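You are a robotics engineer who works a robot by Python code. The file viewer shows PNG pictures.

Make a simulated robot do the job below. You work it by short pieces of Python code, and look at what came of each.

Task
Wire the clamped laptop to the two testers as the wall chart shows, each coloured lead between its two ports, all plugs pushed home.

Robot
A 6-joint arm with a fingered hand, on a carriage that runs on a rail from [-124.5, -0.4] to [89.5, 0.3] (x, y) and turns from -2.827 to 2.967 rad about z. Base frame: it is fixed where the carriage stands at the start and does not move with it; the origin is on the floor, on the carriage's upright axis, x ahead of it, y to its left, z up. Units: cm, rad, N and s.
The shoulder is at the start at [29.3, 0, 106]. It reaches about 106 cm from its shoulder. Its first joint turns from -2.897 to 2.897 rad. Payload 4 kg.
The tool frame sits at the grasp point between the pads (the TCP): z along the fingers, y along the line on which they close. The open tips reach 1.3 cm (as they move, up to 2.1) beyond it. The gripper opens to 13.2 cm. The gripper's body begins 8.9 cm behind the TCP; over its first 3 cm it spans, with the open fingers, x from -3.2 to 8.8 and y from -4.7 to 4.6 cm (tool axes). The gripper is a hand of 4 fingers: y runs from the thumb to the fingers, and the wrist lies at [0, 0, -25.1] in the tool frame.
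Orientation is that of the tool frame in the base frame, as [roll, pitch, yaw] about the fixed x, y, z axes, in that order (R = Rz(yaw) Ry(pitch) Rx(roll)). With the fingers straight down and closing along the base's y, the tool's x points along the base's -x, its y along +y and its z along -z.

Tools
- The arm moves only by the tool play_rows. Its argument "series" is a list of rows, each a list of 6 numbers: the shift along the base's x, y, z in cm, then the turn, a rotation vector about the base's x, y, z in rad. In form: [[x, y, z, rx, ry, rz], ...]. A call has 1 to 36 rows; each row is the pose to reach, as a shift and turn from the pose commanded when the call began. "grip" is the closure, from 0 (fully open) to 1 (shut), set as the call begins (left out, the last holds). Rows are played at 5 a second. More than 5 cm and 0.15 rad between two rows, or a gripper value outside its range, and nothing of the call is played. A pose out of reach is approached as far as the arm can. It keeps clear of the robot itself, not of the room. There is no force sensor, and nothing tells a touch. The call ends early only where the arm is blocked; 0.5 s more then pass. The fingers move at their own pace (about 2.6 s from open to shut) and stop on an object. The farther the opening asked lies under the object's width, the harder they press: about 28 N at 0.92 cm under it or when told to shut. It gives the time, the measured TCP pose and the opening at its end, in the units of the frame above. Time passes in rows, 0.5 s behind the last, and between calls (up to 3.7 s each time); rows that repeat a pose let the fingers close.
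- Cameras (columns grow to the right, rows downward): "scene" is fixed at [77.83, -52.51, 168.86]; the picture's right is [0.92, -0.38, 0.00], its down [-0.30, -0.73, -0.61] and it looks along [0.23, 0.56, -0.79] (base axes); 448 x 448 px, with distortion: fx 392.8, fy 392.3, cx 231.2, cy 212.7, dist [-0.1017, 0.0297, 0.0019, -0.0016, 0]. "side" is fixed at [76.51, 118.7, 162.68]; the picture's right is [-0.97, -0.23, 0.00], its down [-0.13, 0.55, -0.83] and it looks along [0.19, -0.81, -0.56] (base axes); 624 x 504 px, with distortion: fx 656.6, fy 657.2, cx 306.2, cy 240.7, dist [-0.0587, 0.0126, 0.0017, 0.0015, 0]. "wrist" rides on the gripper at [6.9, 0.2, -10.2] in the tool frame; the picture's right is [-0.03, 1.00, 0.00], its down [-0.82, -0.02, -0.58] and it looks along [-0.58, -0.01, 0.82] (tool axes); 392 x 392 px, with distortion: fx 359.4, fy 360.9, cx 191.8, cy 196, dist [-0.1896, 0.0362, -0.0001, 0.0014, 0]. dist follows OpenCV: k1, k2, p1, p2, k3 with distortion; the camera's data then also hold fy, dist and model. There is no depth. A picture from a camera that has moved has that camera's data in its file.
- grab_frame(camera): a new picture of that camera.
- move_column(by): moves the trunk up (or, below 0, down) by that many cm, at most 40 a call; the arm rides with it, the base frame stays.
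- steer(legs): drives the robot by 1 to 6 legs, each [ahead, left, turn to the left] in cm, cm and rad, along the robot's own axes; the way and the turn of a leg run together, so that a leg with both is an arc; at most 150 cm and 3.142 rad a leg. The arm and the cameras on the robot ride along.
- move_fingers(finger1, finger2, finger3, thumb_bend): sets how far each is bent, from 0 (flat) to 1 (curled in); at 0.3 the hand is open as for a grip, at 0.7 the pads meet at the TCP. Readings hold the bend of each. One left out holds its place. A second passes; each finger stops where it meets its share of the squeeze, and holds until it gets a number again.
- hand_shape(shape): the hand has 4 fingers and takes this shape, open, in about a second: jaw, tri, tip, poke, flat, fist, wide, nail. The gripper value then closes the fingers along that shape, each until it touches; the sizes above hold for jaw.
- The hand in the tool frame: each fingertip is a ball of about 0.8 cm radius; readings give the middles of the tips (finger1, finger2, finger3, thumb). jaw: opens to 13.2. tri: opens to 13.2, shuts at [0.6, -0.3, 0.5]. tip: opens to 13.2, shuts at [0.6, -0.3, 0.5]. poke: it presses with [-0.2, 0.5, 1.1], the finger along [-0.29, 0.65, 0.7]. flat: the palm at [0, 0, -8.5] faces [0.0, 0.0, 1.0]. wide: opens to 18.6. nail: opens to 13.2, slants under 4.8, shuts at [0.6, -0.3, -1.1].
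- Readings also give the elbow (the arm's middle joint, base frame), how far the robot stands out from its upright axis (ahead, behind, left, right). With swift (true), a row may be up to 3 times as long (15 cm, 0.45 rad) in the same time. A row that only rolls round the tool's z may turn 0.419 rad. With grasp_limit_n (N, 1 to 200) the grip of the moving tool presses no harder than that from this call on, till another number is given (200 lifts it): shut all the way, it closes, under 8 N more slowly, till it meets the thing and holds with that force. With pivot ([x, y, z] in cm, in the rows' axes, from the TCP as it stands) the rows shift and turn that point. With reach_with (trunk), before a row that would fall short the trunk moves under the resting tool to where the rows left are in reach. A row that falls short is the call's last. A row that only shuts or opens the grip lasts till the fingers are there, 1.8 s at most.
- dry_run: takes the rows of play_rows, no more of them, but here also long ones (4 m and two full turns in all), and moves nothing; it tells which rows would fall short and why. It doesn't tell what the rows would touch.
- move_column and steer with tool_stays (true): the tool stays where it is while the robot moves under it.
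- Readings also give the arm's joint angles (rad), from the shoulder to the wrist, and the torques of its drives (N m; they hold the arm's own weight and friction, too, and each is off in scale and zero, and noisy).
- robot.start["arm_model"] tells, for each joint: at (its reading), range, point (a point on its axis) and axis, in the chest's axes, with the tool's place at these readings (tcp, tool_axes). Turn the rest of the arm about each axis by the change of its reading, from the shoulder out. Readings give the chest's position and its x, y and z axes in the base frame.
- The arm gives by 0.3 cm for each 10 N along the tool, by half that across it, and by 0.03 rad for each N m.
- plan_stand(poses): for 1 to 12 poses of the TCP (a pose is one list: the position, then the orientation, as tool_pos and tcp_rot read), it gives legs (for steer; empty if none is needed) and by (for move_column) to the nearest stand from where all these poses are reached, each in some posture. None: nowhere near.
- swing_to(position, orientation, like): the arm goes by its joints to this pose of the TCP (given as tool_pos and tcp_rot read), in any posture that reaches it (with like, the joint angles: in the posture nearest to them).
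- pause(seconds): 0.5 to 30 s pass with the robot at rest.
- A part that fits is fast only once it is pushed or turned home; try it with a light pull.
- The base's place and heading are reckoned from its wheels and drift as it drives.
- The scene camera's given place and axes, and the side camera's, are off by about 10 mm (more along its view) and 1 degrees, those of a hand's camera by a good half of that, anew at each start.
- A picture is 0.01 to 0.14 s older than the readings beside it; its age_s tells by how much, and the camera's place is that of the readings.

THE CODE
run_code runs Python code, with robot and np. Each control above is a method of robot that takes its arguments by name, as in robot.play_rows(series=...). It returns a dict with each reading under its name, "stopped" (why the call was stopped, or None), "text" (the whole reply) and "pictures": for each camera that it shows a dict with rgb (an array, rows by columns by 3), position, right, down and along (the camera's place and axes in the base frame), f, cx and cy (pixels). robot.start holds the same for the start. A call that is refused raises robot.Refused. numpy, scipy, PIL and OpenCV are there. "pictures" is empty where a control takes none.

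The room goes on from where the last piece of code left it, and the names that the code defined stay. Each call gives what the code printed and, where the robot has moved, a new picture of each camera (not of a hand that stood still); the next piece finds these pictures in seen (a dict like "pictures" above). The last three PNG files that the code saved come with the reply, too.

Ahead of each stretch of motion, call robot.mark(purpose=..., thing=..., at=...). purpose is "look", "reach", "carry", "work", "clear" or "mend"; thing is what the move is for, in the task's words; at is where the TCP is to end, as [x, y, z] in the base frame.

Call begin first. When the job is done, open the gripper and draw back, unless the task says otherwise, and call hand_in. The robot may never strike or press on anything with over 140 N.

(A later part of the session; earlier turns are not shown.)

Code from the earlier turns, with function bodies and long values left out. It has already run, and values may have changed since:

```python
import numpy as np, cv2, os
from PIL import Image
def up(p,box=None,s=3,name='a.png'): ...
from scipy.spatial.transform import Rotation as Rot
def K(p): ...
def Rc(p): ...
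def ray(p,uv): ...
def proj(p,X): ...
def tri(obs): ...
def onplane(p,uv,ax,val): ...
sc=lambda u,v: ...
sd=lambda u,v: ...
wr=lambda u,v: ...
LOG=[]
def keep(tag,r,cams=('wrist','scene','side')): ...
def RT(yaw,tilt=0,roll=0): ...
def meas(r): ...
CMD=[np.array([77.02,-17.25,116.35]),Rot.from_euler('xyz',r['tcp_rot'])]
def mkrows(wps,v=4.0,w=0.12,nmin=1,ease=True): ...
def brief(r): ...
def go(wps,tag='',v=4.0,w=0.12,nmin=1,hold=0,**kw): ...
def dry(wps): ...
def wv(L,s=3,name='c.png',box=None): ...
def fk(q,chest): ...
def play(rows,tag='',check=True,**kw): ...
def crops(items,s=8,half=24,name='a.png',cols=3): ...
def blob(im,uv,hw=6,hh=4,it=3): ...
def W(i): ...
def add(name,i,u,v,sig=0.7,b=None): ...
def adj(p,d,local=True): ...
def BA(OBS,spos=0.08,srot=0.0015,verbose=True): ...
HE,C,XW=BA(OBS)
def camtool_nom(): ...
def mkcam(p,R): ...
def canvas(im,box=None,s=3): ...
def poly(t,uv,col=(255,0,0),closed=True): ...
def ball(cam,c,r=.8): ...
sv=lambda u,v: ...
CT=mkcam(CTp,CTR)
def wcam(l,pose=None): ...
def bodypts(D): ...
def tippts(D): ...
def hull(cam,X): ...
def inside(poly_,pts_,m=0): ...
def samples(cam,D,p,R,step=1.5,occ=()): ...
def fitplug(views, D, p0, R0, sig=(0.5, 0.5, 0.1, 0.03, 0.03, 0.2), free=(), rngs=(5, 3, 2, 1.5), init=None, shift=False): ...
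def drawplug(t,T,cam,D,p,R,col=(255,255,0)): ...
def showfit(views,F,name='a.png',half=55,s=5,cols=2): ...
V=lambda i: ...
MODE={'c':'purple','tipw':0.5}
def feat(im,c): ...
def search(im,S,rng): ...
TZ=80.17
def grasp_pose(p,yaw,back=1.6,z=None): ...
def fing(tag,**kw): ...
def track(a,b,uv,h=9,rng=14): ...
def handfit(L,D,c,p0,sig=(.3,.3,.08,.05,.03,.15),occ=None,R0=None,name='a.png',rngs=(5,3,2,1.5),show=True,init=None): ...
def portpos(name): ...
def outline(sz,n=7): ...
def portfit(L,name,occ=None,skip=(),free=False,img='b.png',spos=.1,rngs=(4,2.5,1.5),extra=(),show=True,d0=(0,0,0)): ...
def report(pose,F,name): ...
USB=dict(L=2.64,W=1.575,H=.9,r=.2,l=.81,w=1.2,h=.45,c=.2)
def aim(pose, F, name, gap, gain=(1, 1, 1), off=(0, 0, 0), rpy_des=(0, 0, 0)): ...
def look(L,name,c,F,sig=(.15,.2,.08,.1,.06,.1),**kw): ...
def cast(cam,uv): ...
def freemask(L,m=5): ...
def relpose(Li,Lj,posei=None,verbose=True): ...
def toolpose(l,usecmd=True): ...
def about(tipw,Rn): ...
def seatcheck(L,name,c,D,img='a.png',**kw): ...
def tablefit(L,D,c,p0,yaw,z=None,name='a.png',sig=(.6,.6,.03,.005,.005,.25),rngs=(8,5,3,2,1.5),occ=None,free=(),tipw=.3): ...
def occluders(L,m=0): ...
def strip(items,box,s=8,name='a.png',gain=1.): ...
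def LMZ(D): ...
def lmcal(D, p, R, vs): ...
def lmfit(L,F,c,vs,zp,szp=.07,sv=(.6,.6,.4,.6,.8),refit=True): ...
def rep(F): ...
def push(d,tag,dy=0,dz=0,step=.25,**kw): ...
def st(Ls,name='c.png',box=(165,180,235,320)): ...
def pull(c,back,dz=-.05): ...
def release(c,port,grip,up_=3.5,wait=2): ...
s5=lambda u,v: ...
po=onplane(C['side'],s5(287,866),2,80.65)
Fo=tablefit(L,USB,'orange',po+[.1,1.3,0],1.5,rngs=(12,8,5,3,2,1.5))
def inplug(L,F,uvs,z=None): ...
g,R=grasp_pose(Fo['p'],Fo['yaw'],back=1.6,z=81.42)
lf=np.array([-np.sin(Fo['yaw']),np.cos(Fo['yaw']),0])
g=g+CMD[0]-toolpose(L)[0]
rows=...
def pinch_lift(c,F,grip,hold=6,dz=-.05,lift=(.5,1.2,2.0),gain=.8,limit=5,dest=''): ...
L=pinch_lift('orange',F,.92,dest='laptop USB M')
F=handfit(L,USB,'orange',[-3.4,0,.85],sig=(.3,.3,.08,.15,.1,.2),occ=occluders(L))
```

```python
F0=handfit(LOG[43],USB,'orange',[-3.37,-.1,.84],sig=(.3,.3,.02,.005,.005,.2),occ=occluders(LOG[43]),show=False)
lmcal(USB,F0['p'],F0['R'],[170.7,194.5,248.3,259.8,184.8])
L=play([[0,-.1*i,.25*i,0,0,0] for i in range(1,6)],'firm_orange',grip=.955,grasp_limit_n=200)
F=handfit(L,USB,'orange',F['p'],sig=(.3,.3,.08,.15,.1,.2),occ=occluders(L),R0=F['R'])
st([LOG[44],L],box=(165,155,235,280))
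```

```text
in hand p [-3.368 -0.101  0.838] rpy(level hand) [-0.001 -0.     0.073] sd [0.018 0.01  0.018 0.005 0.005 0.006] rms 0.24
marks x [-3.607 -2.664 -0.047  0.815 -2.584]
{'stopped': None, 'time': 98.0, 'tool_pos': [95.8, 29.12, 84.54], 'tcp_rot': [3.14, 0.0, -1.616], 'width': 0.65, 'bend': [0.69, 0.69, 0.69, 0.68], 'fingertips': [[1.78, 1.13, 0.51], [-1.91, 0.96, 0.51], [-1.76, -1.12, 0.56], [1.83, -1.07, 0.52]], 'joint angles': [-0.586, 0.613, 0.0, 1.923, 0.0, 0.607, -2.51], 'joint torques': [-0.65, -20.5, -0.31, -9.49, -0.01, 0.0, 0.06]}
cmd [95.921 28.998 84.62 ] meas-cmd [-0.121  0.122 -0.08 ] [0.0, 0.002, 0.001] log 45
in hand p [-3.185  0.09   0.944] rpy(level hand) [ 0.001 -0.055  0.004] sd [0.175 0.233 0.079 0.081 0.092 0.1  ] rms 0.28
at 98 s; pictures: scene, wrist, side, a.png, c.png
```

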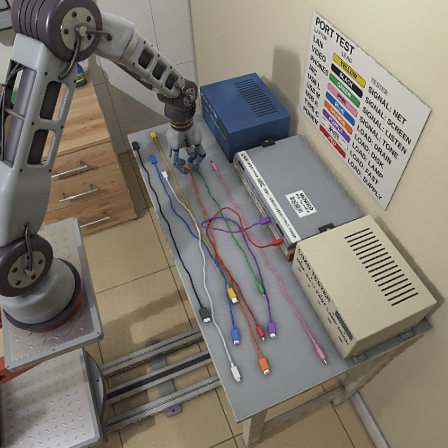

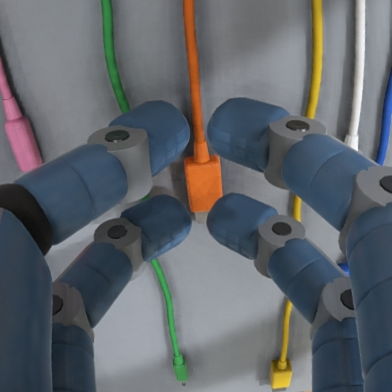

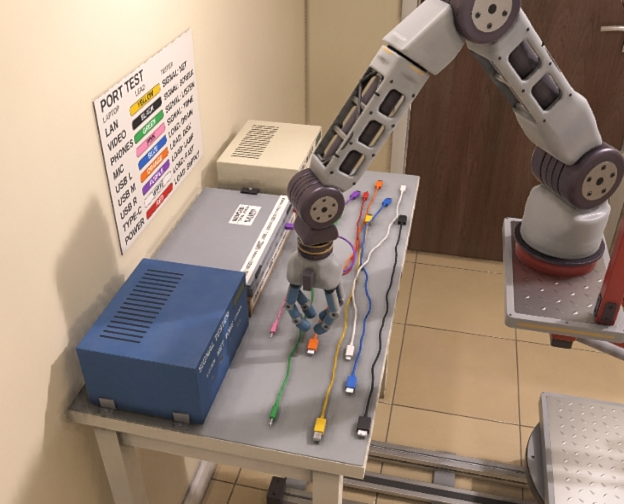

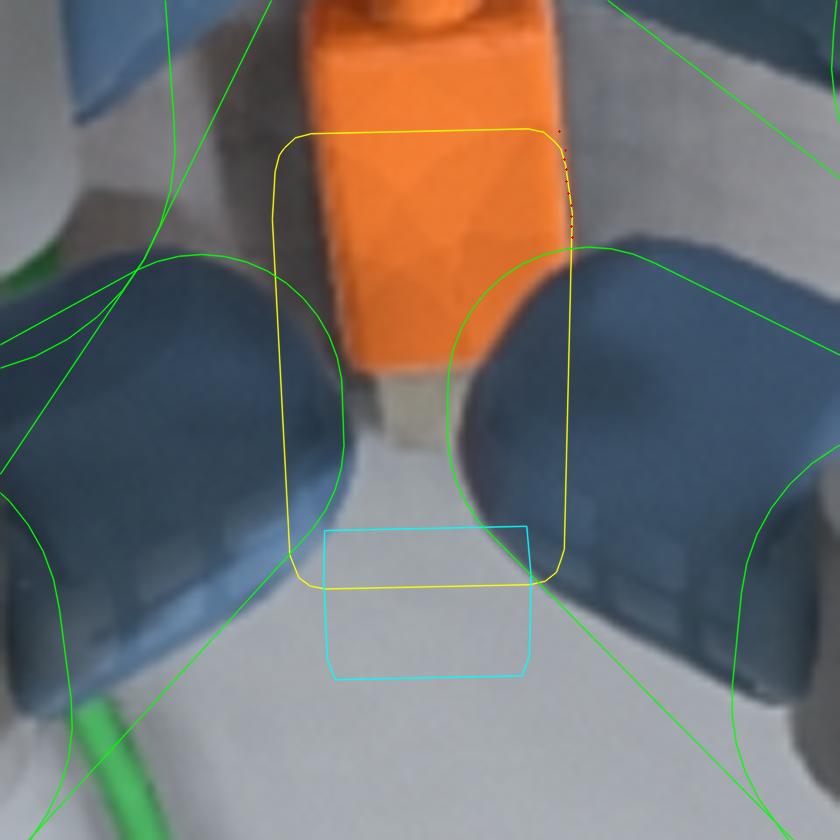

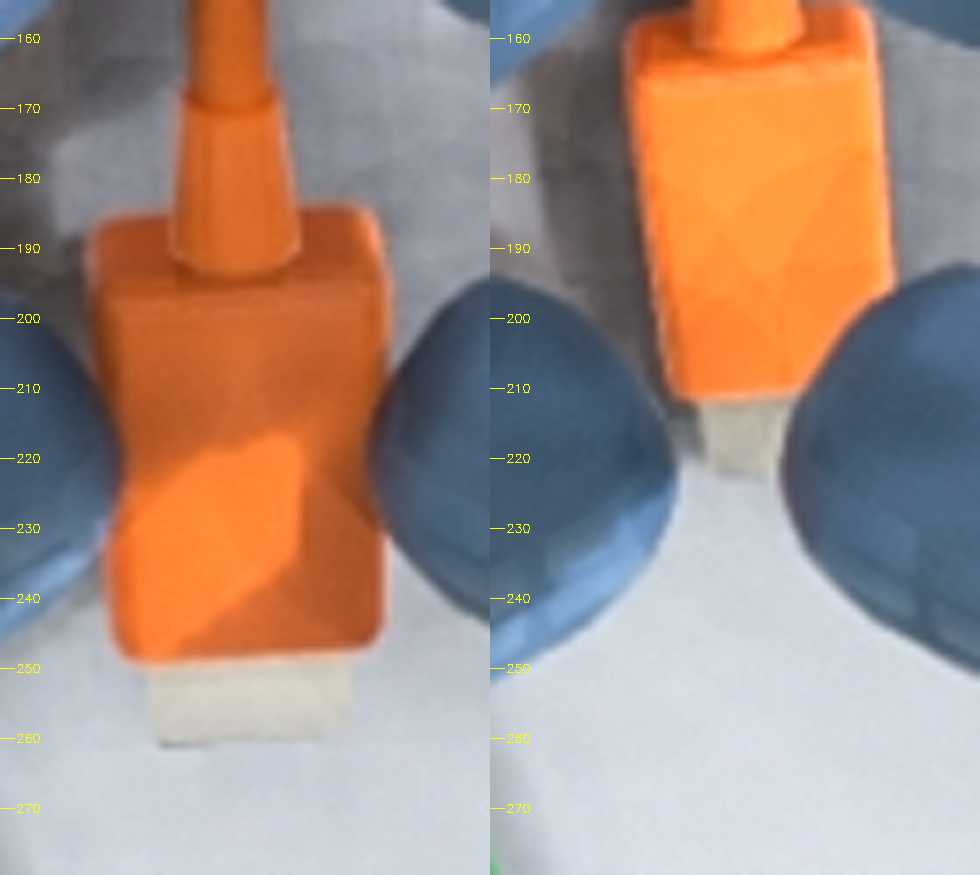

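```python
p0=onplane(wcam(L),(207,211),2,TZ+.9);print(p0)
Fo=tablefit(L,USB,'orange',p0,1.6,rngs=(8,5,3,2,1.5))
def descend(c,L,F,grip,z=81.38,back=1.6,side='left',purpose='reach',over=1.1,wait=0,extra=(0,0,0)):
    g,R=grasp_pose(F['p'],F['yaw'],back=back,z=z);p,Rm=toolpose(L);e=CMD[0]-p;e[2]=0;g=g+.5*e+np.array(extra)
    robot.mark(purpose=purpose,thing='%s lead, %s plug'%(c,side),at=g.tolist())
    rows=mkrows([(g+[0,0,over],R),(g,R)],v=1.0,w=.1)
    L=play(np.vstack([rows[:1]]*wait+[rows]),'down_'+c,grip=grip,grasp_limit_n=200);return L
L=descend('orange',L,Fo,.83,purpose='mend')
F=handfit(L,USB,'orange',[-3.4,0,.82],sig=(.3,.3,.05,.02,.02,.2),occ=occluders(L),rngs=(8,5,3,2,1.5),name='b.png')
```

```text
[95.546 32.887 81.07 ]
{'L': 2.64, 'W': 1.575, 'H': 0.9, 'r': 0.2, 'l': 0.81, 'w': 1.2, 'h': 0.45, 'c': 0.2} p [95.545 32.932 80.64 ] rpy [-0.     0.     1.623] sd [0.021 0.016 0.028 0.005 0.005 0.009] rms 0.23
{'stopped': None, 'time': 99.4, 'tool_pos': [95.81, 29.52, 81.44], 'tcp_rot': [3.141, -0.002, -1.52], 'width': 2.32, 'bend': [0.63, 0.64, 0.63, 0.63], 'fingertips': [[1.83, 1.91, 0.53], [-1.83, 1.93, 0.52], [-1.79, -1.88, 0.49], [1.84, -1.92, 0.57]], 'joint angles': [-0.595, 0.675, 0.0, 1.918, -0.002, 0.55, -2.595], 'joint torques': [-0.6, -21.04, -0.18, -7.83, -0.02, -0.04, 0.03]}
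cmd [95.786 29.485 81.38 ] meas-cmd [0.024 0.035 0.06 ] [-0.002, 0.0, -0.001] log 46
in hand p [-3.423 -0.     0.817] rpy(level hand) [ 0.    -0.001 -0.011] sd [0.037 0.011 0.036 0.015 0.013 0.007] rms 0.22
at 99 s; pictures: scene, wrist, side, a.png, b.png
```

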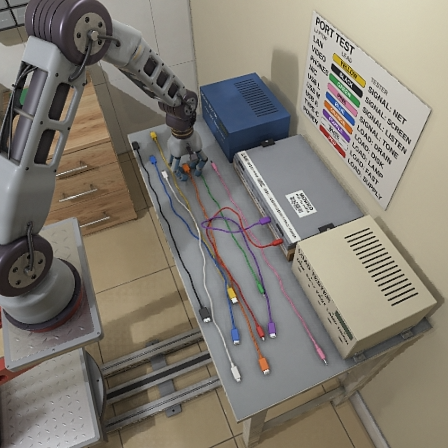

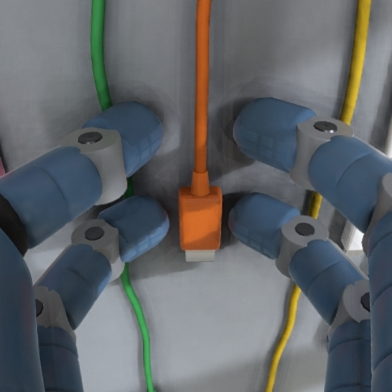

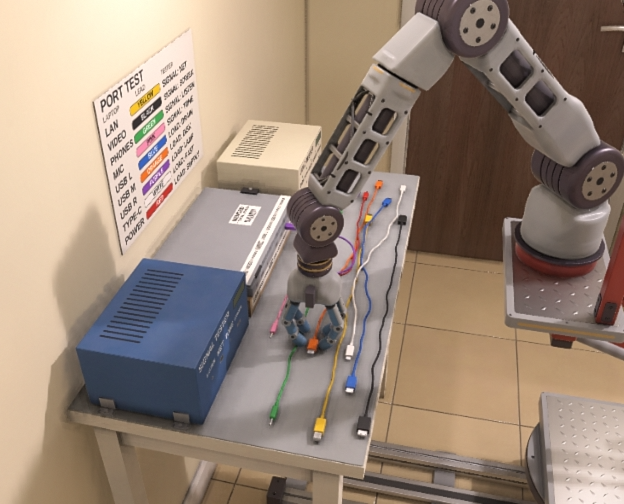

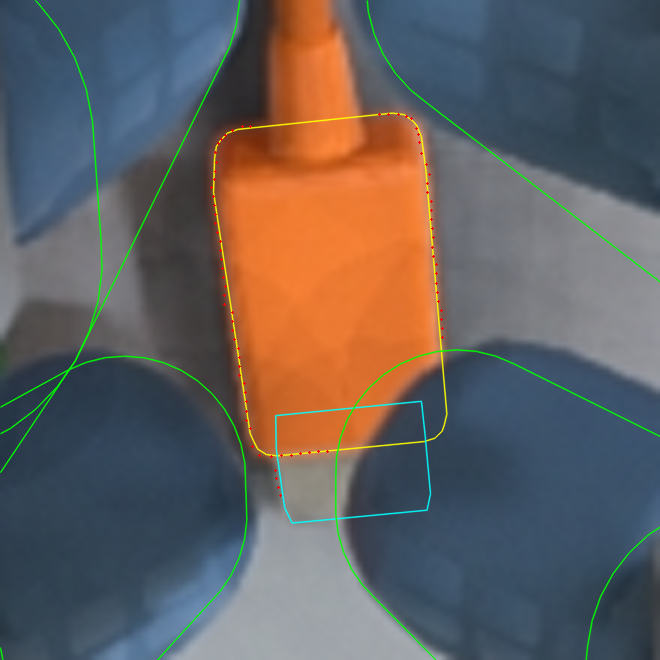

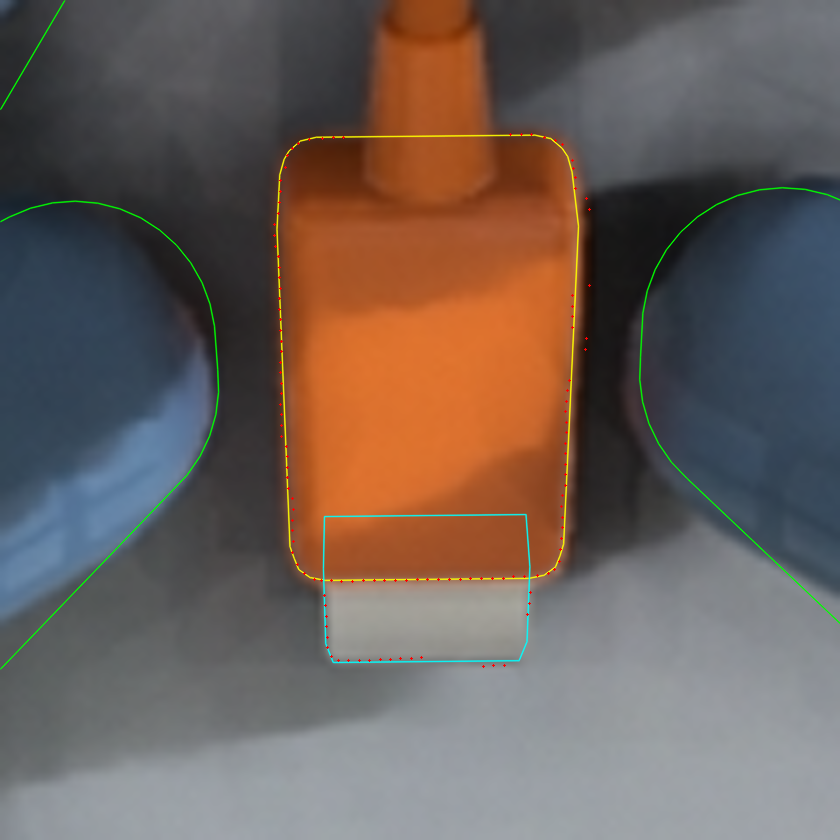

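```python
L=pinch_lift('orange',F,.92,dest='laptop USB M',dz=-.02,hold=5,lift=(.5,1.2,2.2))
F=handfit(L,USB,'orange',[-3.42,0,.85],sig=(.3,.3,.08,.15,.1,.2),occ=occluders(L),show=False)
assert F['rms']<.3 and abs(F['p'][0]+3.42)<.25 and abs(F['rpy'][0])<.15
robot.mark(purpose='carry',thing='orange lead, to laptop USB M',at=[103.5,4.75,86.1])
L=go([([96.5,27,86.6],RT(1.2)),([99,19,89],RT(.4)),([102.3,8,88.8],RT(0)),([103.5,4.75,86.15],RT(0))],'pre_orange',v=3.5)
pose,F=look(L,'USBM','orange',F,sig=(.2,.2,.06,.15,.1,.1),skip=('USBR','POWER'))
wv(L,3,'c.png')
```

```text
{'stopped': None, 'time': 101.4, 'tool_pos': [95.76, 29.66, 83.5], 'tcp_rot': [3.141, -0.002, -1.52], 'width': 1.03, 'bend': [0.67, 0.66, 0.66, 0.67], 'fingertips': [[1.75, 1.33, 0.44], [-1.88, 1.54, 0.66], [-1.76, -1.42, 0.67], [1.75, -1.26, 0.57]], 'joint angles': [-0.595, 0.635, 0.0, 1.918, -0.002, 0.588, -2.595], 'joint torques': [-0.17, -20.63, -0.42, -8.75, 0.01, -0.01, -0.03]}
cmd [95.761 29.484 83.56 ] meas-cmd [-0.001  0.176 -0.06 ] [-0.002, 0.0, 0.008] log 47
in hand p [-3.406 -0.041  0.953] rpy(level hand) [ 0.017 -0.022 -0.035] sd [0.05  0.014 0.048 0.022 0.021 0.007] rms 0.22
{'stopped': None, 'time': 105.5, 'tool_pos': [103.6, 4.69, 86.27], 'tcp_rot': [-3.141, 0.004, 3.141], 'width': 1.13, 'bend': [0.67, 0.67, 0.66, 0.67], 'fingertips': [[1.75, 1.33, 0.44], [-1.81, 1.39, 0.44], [-1.75, -1.35, 0.54], [1.75, -1.26, 0.57]], 'joint angles': [-0.091, 0.569, 0.0, 1.951, 0.0, 0.62, -1.48], 'joint torques': [-0.67, -19.01, -0.34, -9.83, -0.03, -0.09, 0.03]}
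cmd [103.5    4.75  86.15] meas-cmd [ 0.1  -0.06  0.12] [-0.001, -0.004, -0.001] log 48
in hand p [-3.547 -0.07   0.909] rpy(level hand) [ 0.061 -0.093 -0.043] sd [0.043 0.011 0.04  0.025 0.026 0.006] rms 0.20
port fit: tool [103.392   4.817  86.174] shift [-0.015  0.046 -0.012] sd [0.069 0.015 0.063] rot [0. 0. 0.] dsize [ 0.001 -0.002] n 22 rms 0.09
tip - port [-0.983 -0.036  0.111] plug rpy [ 0.061 -0.095 -0.042] body front - face -1.79
at 106 s; pictures: scene, wrist, side, a.png, b.png, c.png
```

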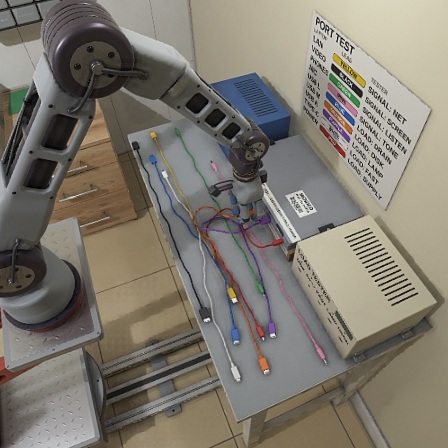

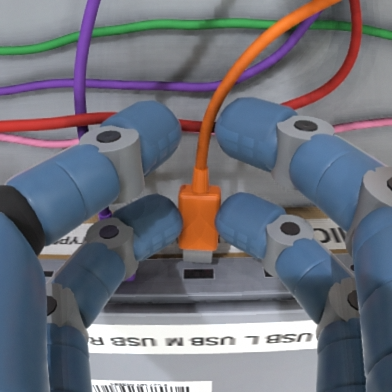

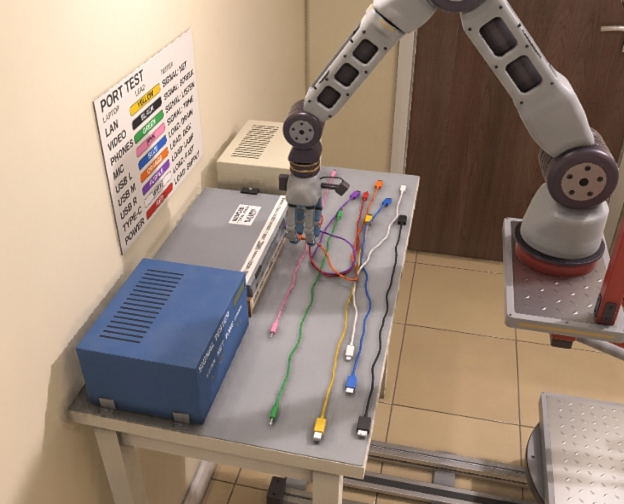

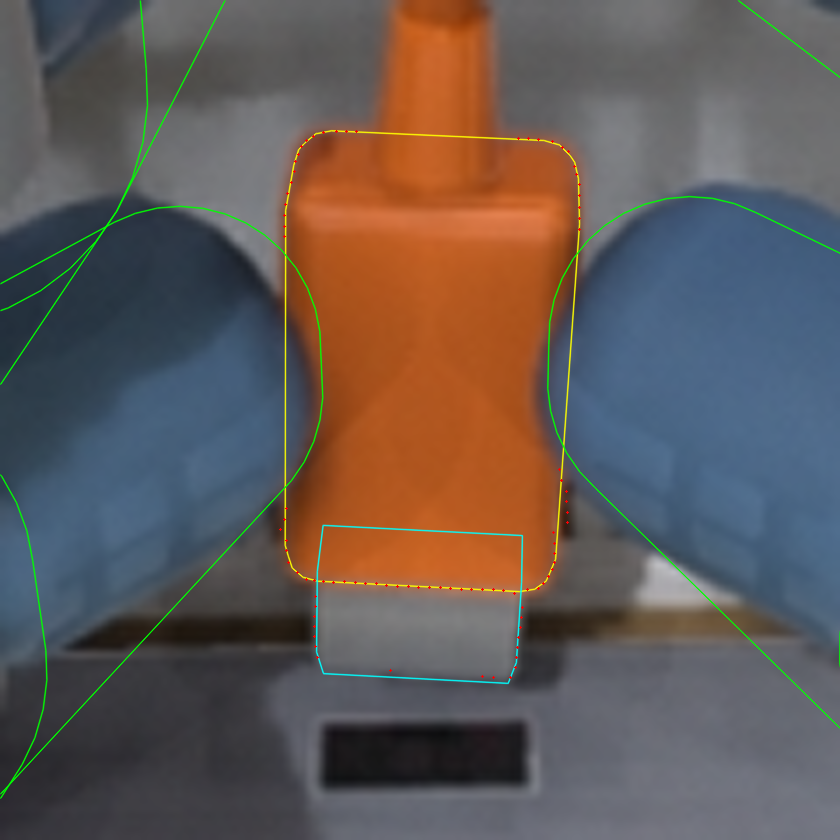

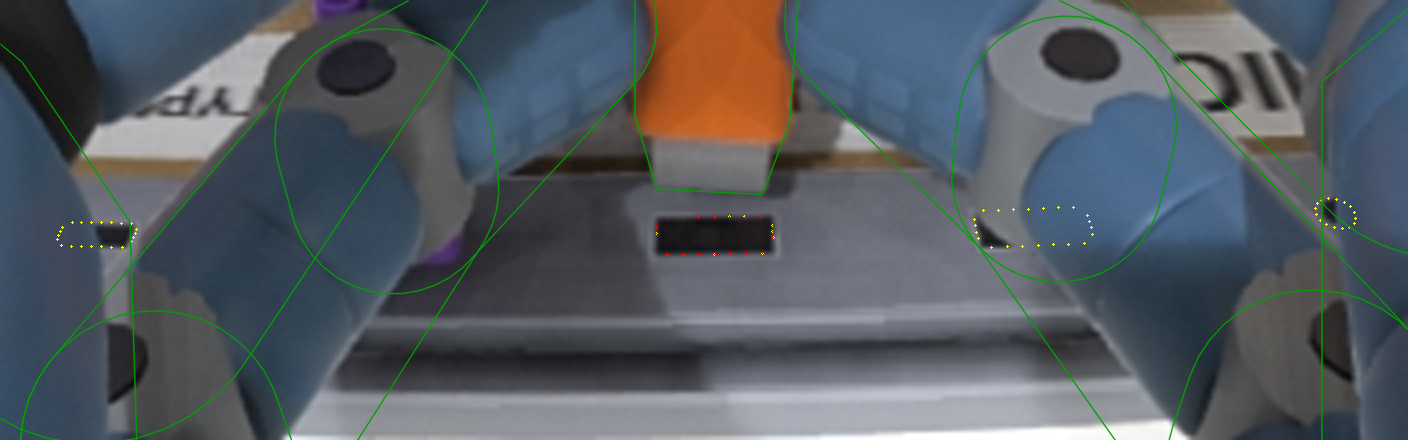

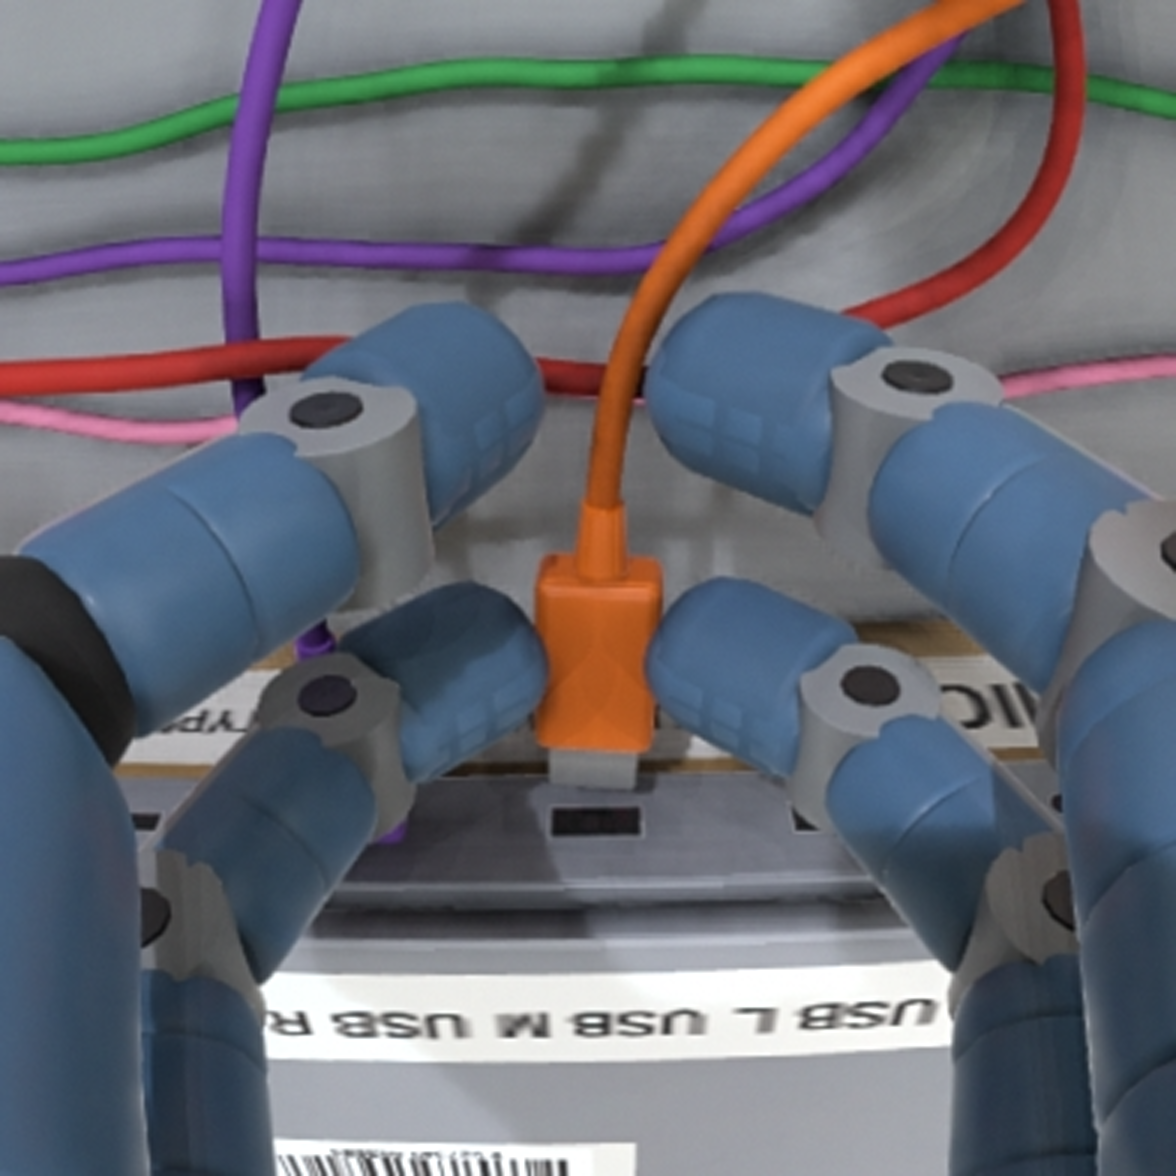

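```python
def marks(L,F,name='c.png',ref=None,box=None):
    D=F['D'];X=np.stack([D['lm'],0*D['lm'],LMZ(D)],1);uv=proj(CT,F['p']+F['R'].apply(X))
    v0=int(uv[0,1])-12;box=box or (int(uv[1,0])-32,v0,int(uv[1,0])+33,v0+130);tiles=[]
    for l in ([ref] if ref else [])+[L]:
        t,T=canvas(l['p']['wrist']['rgb'],box,8);t=np.clip(t*1.3,0,255).astype(np.uint8)
        for v in range((box[1]//5+1)*5,box[3],5):
            y=int(round(T([0,v])[0,1]));cv2.line(t,(0,y),(14,y),(255,255,0),1);cv2.putText(t,str(v),(16,y+4),0,.4,(255,255,0),1)
        if l is L:
            for q in T(uv): cv2.line(t,(int(q[0])-8,int(round(q[1]))),(int(q[0])+8,int(round(q[1]))),(0,255,255),1)
        tiles.append(t)
    Image.fromarray(np.hstack(tiles)).save(name);print('model marks',uv[:,1])
marks(L,F,ref=LOG[46])
```

```text
model marks [168.468 192.736 249.518 262.539 185.046]
at 106 s; pictures: c.png
```

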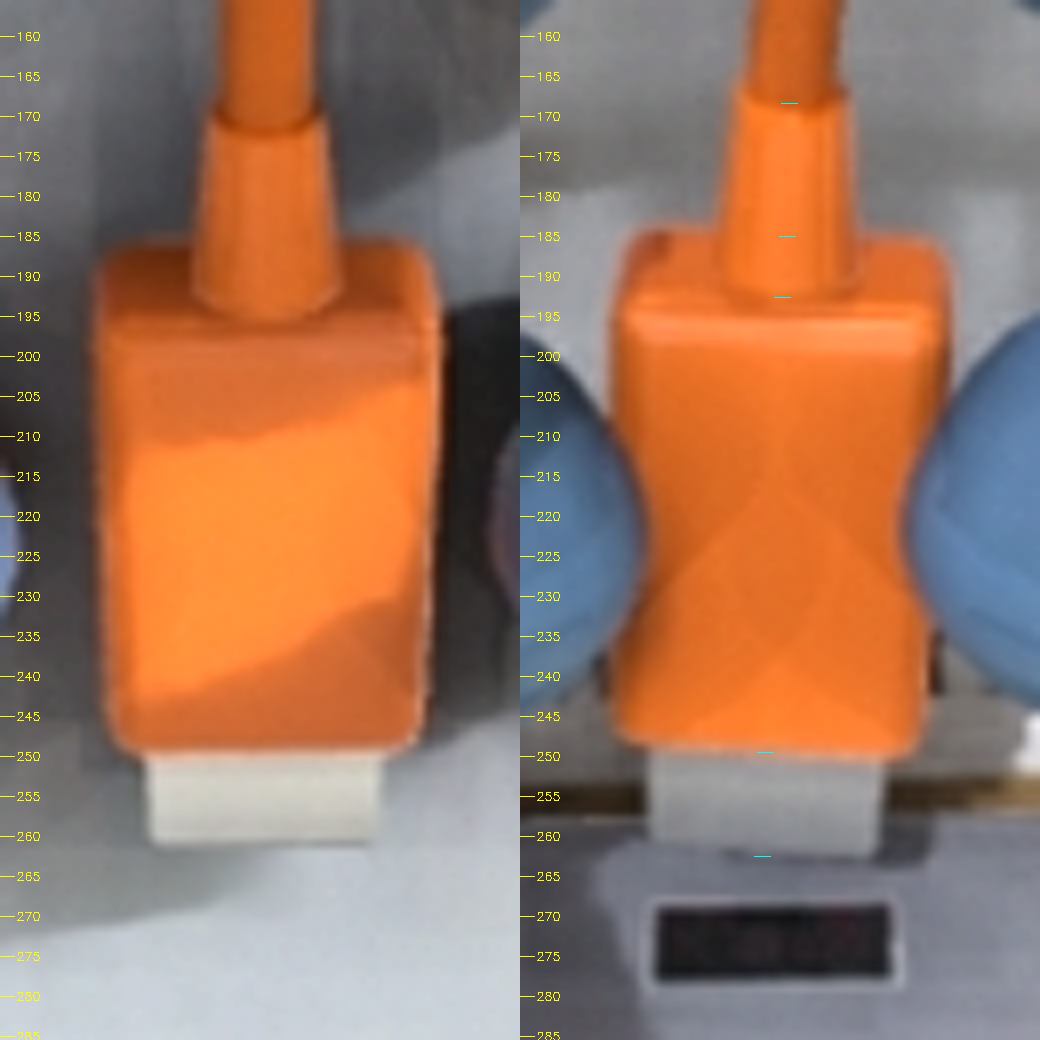

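```python
F=lmfit(L,F,'orange',[169.3,193,249.5,262,184.8],.92);report(pose,F,'USBM')
tgt=aim(pose,F,'USBM',.25,gain=(.9,.9,.9),off=(0,0,.03));print(tgt[0]-CMD[0])
robot.mark(purpose='work',thing='orange plug into laptop USB M',at=[105.2,4.75,86.1])
Lp,posep=L,pose
L=go([tgt],'near_orange',nmin=3)
def near(L,Lp,posep,name,c,F,**kw):
    F=handfit(L,F['D'],c,F['p'],sig=(.04,.2,.025,.1,.02,.1),occ=occluders(L),R0=F['R'],rngs=(3,2,1.5))
    th=hull(CT,F['R'].apply(np.vstack([tippts(F['D']),bodypts(F['D'])]))+F['p'])[0]
    p2=relpose(Lp,L,posep);e2,_=report(p2,F,name)
    pose=portfit(L,name,extra=[th],d0=p2[0]-toolpose(L)[0],**kw);report(pose,F,name);marks(L,F,ref=Lp);return pose,F
pose,F=near(L,Lp,posep,'USBM','orange',F,skip=('USBR','POWER'))
```

```text
marks: p [-3.448 -0.07   0.824] pitch -0.059 res [-0.465  0.542 -0.112  0.015  0.113  0.036 -0.119] sd [0.051 0.054 0.013]
in hand p [-3.451 -0.072  0.823] rpy(level hand) [ 0.055 -0.059 -0.043] sd [0.007 0.011 0.008 0.025 0.003 0.007] rms 0.19
tip - port [-1.078 -0.038  0.17 ] plug rpy [ 0.056 -0.062 -0.042] body front - face -1.89
[ 0.876 -0.074  0.097]
{'stopped': None, 'time': 106.6, 'tool_pos': [104.34, 4.7, 86.33], 'tcp_rot': [-3.095, -0.056, -3.102], 'width': 1.07, 'bend': [0.67, 0.67, 0.67, 0.67], 'fingertips': [[1.75, 1.33, 0.44], [-1.81, 1.39, 0.44], [-1.72, -1.37, 0.63], [1.75, -1.26, 0.57]], 'joint angles': [-0.108, 0.607, 0.0, 1.871, -0.061, 0.723, -1.456], 'joint torques': [0.29, -19.67, -0.31, -9.72, 0.01, 0.01, -0.02]}
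cmd [104.376   4.676  86.247] meas-cmd [-0.036  0.024  0.083] [0.001, -0.001, 0.004] log 49
in hand p [-3.44  -0.035  0.834] rpy(level hand) [ 0.093 -0.061 -0.046] sd [0.019 0.017 0.021 0.026 0.011 0.009] rms 0.19
pic move [ 0.884 -0.051  0.029] [-0.044  0.054  0.038] | read move [ 0.895 -0.05   0.109] [-0.046  0.057  0.04 ] n 2195 rms 0.83
tip - port [-0.253  0.068 -0.039] plug rpy [ 0.047 -0.011 -0.005] body front - face -1.06
port fit: tool [104.283   4.758  86.28 ] shift [-0.019  0.037 -0.016] sd [0.067 0.015 0.071] rot [0. 0. 0.] dsize [-0.  0.] n 12 rms 0.08
tip - port [-0.248  0.064  0.028] plug rpy [ 0.045 -0.008 -0.004] body front - face -1.06
model marks [168.583 192.896 249.108 261.714 184.556]
at 107 s; pictures: scene, wrist, side, a.png, b.png, c.png
```

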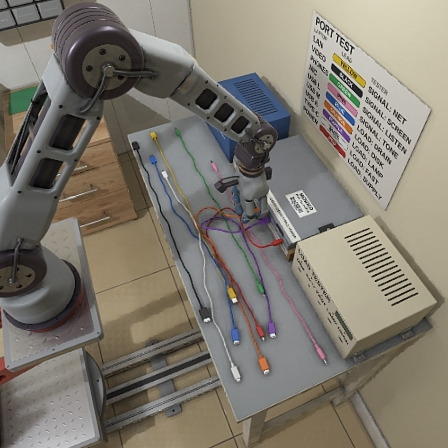

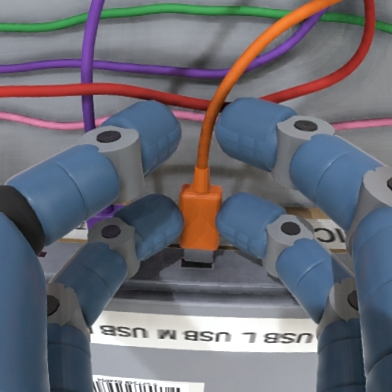

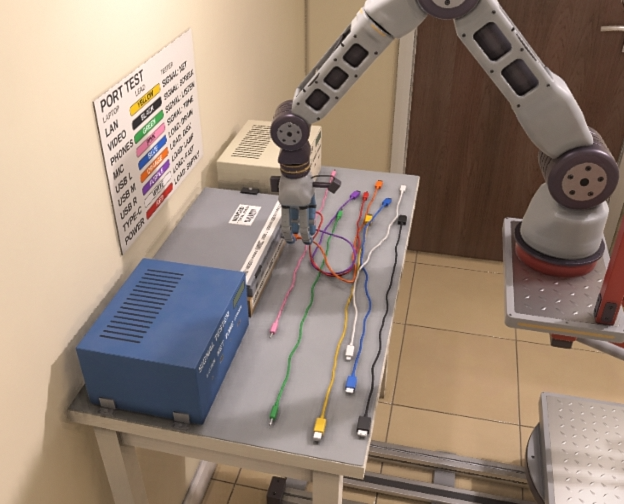

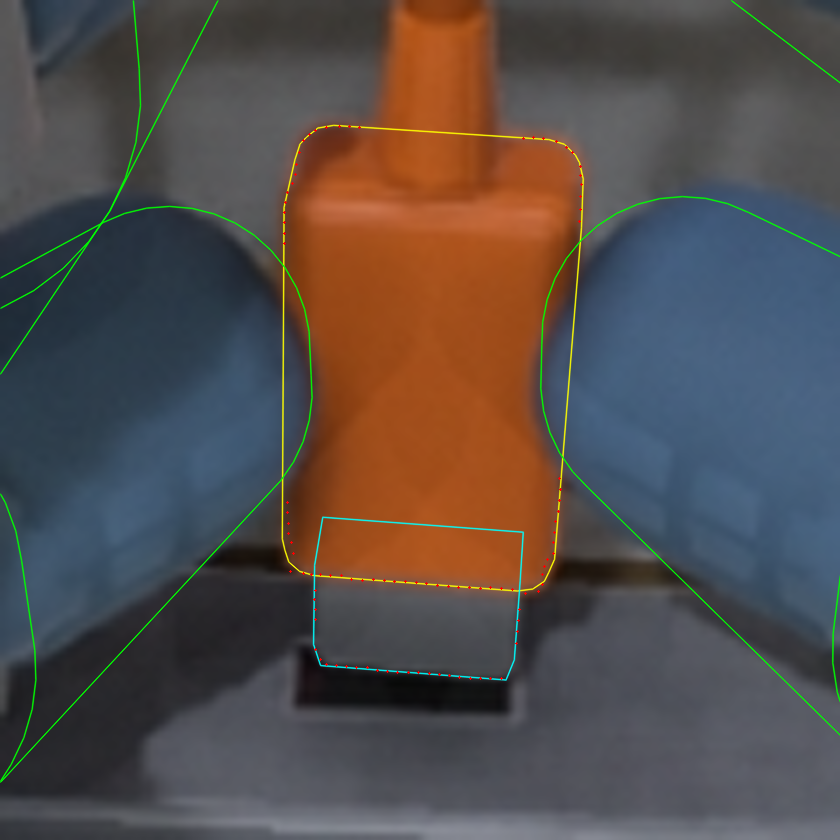

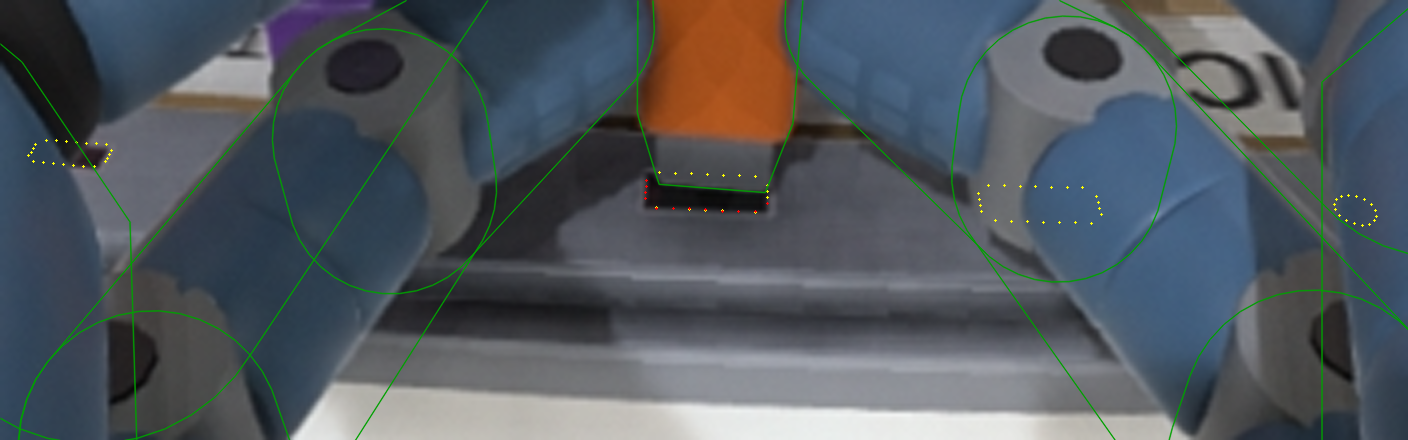

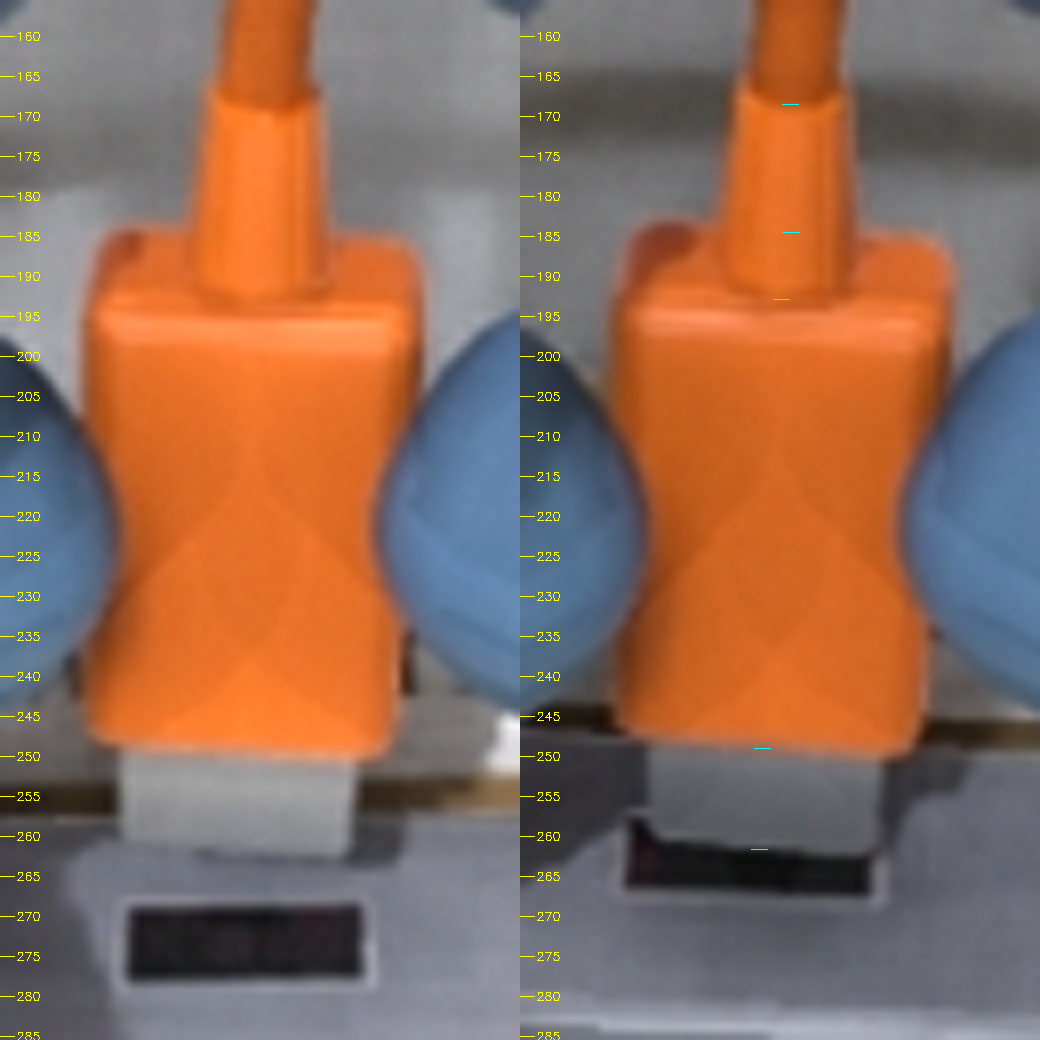

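```python
def feed(pose,F,name,depth,tag,gain=(.8,0,.8),off=(0,0,.03),first=.12,step=.2,**kw):
    e,_=report(pose,F,name);gap=-e[0]
    p1,R1=aim(pose,F,name,max(gap-first,.08),gain=gain,off=off);r1=np.r_[p1-CMD[0],(R1*CMD[1].inv()).as_rotvec()]
    d=max(gap-first,.08)+depth;n=int(np.ceil(d/step))
    return play([r1]+[r1+[d*(i+1)/n,0,0,0,0,0] for i in range(n)],tag,**kw)
Ln,posen,Fn=L,pose,F
L=feed(pose,F,'USBM',.42,'in_orange',off=(0,0,.06))
pose=relpose(Ln,L,posen)
MODE['tipw']=.01;F=handfit(L,USB,'orange',F['p'],sig=(.2,.2,.05,.1,.08,.1),occ=occluders(L),R0=F['R']);report(pose,F,'USBM');marks(L,F,ref=Ln)
```

```text
tip - port [-0.248  0.064  0.028] plug rpy [ 0.045 -0.008 -0.004] body front - face -1.06
{'stopped': None, 'time': 108.0, 'tool_pos': [104.89, 4.75, 86.34], 'tcp_rot': [-3.061, -0.062, -3.104], 'width': 0.98, 'bend': [0.67, 0.68, 0.68, 0.67], 'fingertips': [[1.75, 1.33, 0.44], [-1.76, 1.07, 0.51], [-1.83, -1.09, 0.47], [1.75, -1.26, 0.57]], 'joint angles': [-0.122, 0.623, 0.0, 1.841, -0.108, 0.749, -1.405], 'joint torques': [0.64, -21.24, -0.27, -10.39, -0.23, -0.31, 0.03]}
cmd [105.044   4.635  86.281] meas-cmd [-0.154  0.115  0.059] [0.003, 0.003, 0.001] log 50
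pic move [ 0.609 -0.01  -0.003] [-0.034  0.004  0.001] | read move [0.619 0.069 0.022] [-0.035  0.006 -0.   ] n 1971 rms 0.91
in hand p [-3.15  -0.076  0.863] rpy(level hand) [ 0.087 -0.091 -0.039] sd [0.101 0.138 0.049 0.067 0.057 0.059] rms 0.34
tip - port [ 0.067 -0.023  0.021] plug rpy [ 0.006 -0.033  0.006] body front - face -0.74
model marks [159.445 184.44  243.06  256.603 177.017]
at 108 s; pictures: scene, wrist, side, a.png, c.png
```

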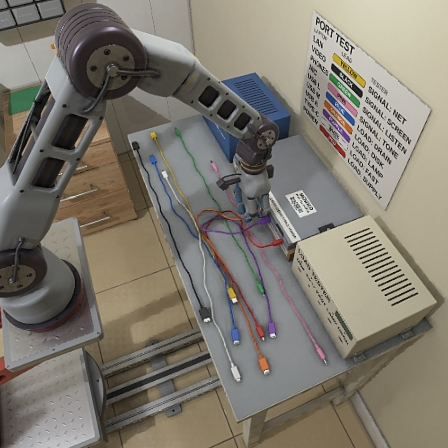

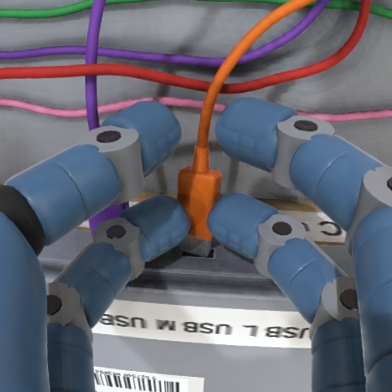

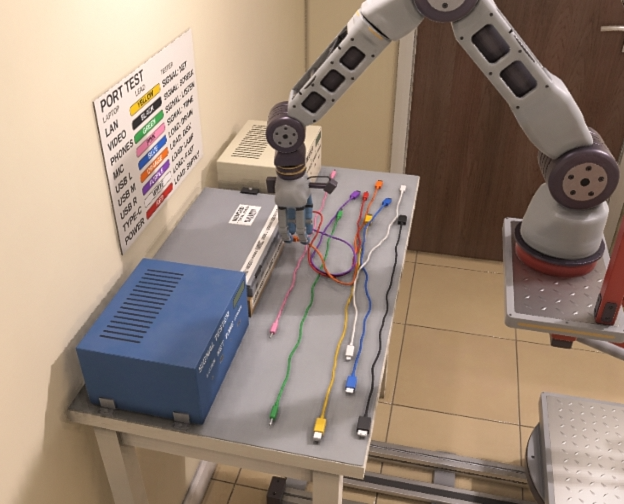

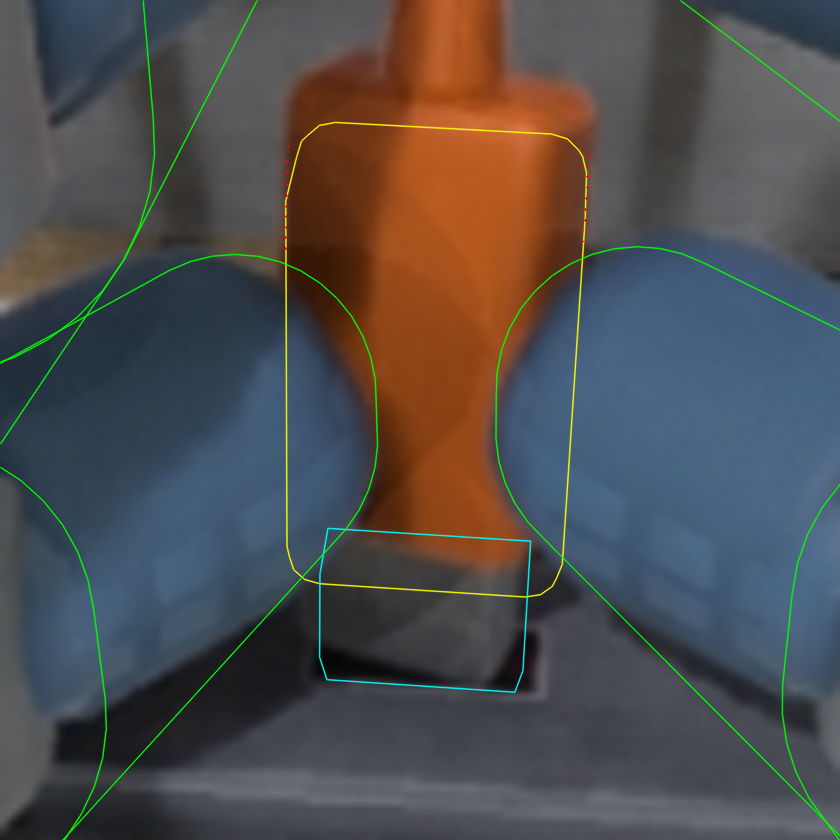

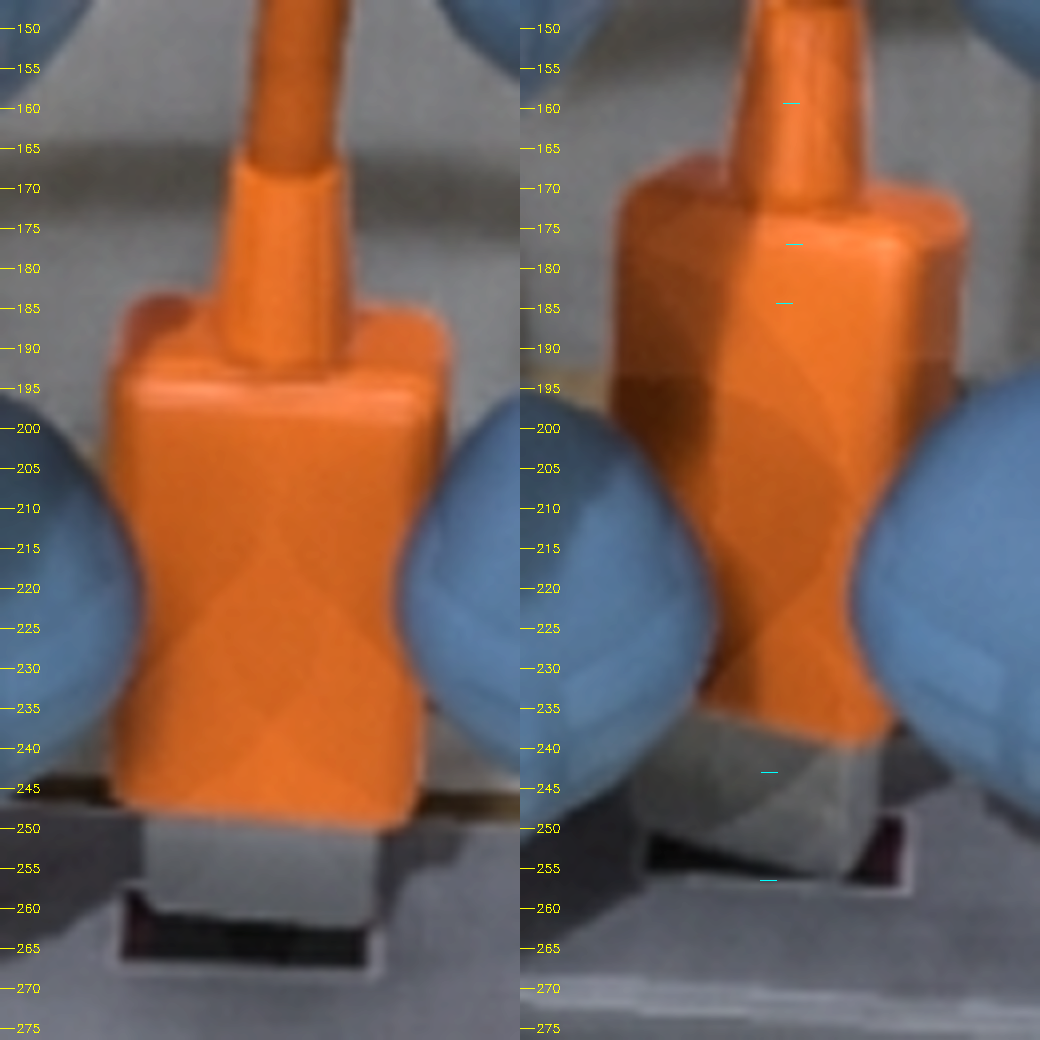

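```python
robot.mark(purpose='mend',thing='orange plug rolled in the pinch: open to grip it anew',at=(CMD[0]+[-.2,0,0]).tolist())
L=play([[-.1,0,0,0,0,0],[-.2,0,0,0,0,0]],'open_orange',grip=.83)
wv(L,3,'c.png');up(L['p']['side'],(255,190,385,310),8,'b.png');up(L['p']['scene'],(190,180,290,270),10,'a.png')
```

```text
{'stopped': None, 'time': 109.0, 'tool_pos': [104.75, 4.8, 86.29], 'tcp_rot': [-3.063, -0.061, -3.105], 'width': 2.24, 'bend': [0.63, 0.63, 0.63, 0.63], 'fingertips': [[1.81, 1.86, 0.49], [-1.77, 1.93, 0.51], [-1.83, -1.88, 0.51], [1.77, -1.89, 0.51]], 'joint angles': [-0.122, 0.62, 0.0, 1.847, -0.11, 0.745, -1.403], 'joint torques': [-0.31, -20.58, -0.08, -8.96, -0.06, 0.0, 0.05]}
cmd [104.844   4.635  86.281] meas-cmd [-0.094  0.165  0.009] [0.005, 0.002, 0.0] log 51
at 109 s; pictures: scene, wrist, side, c.png, b.png, a.png
```

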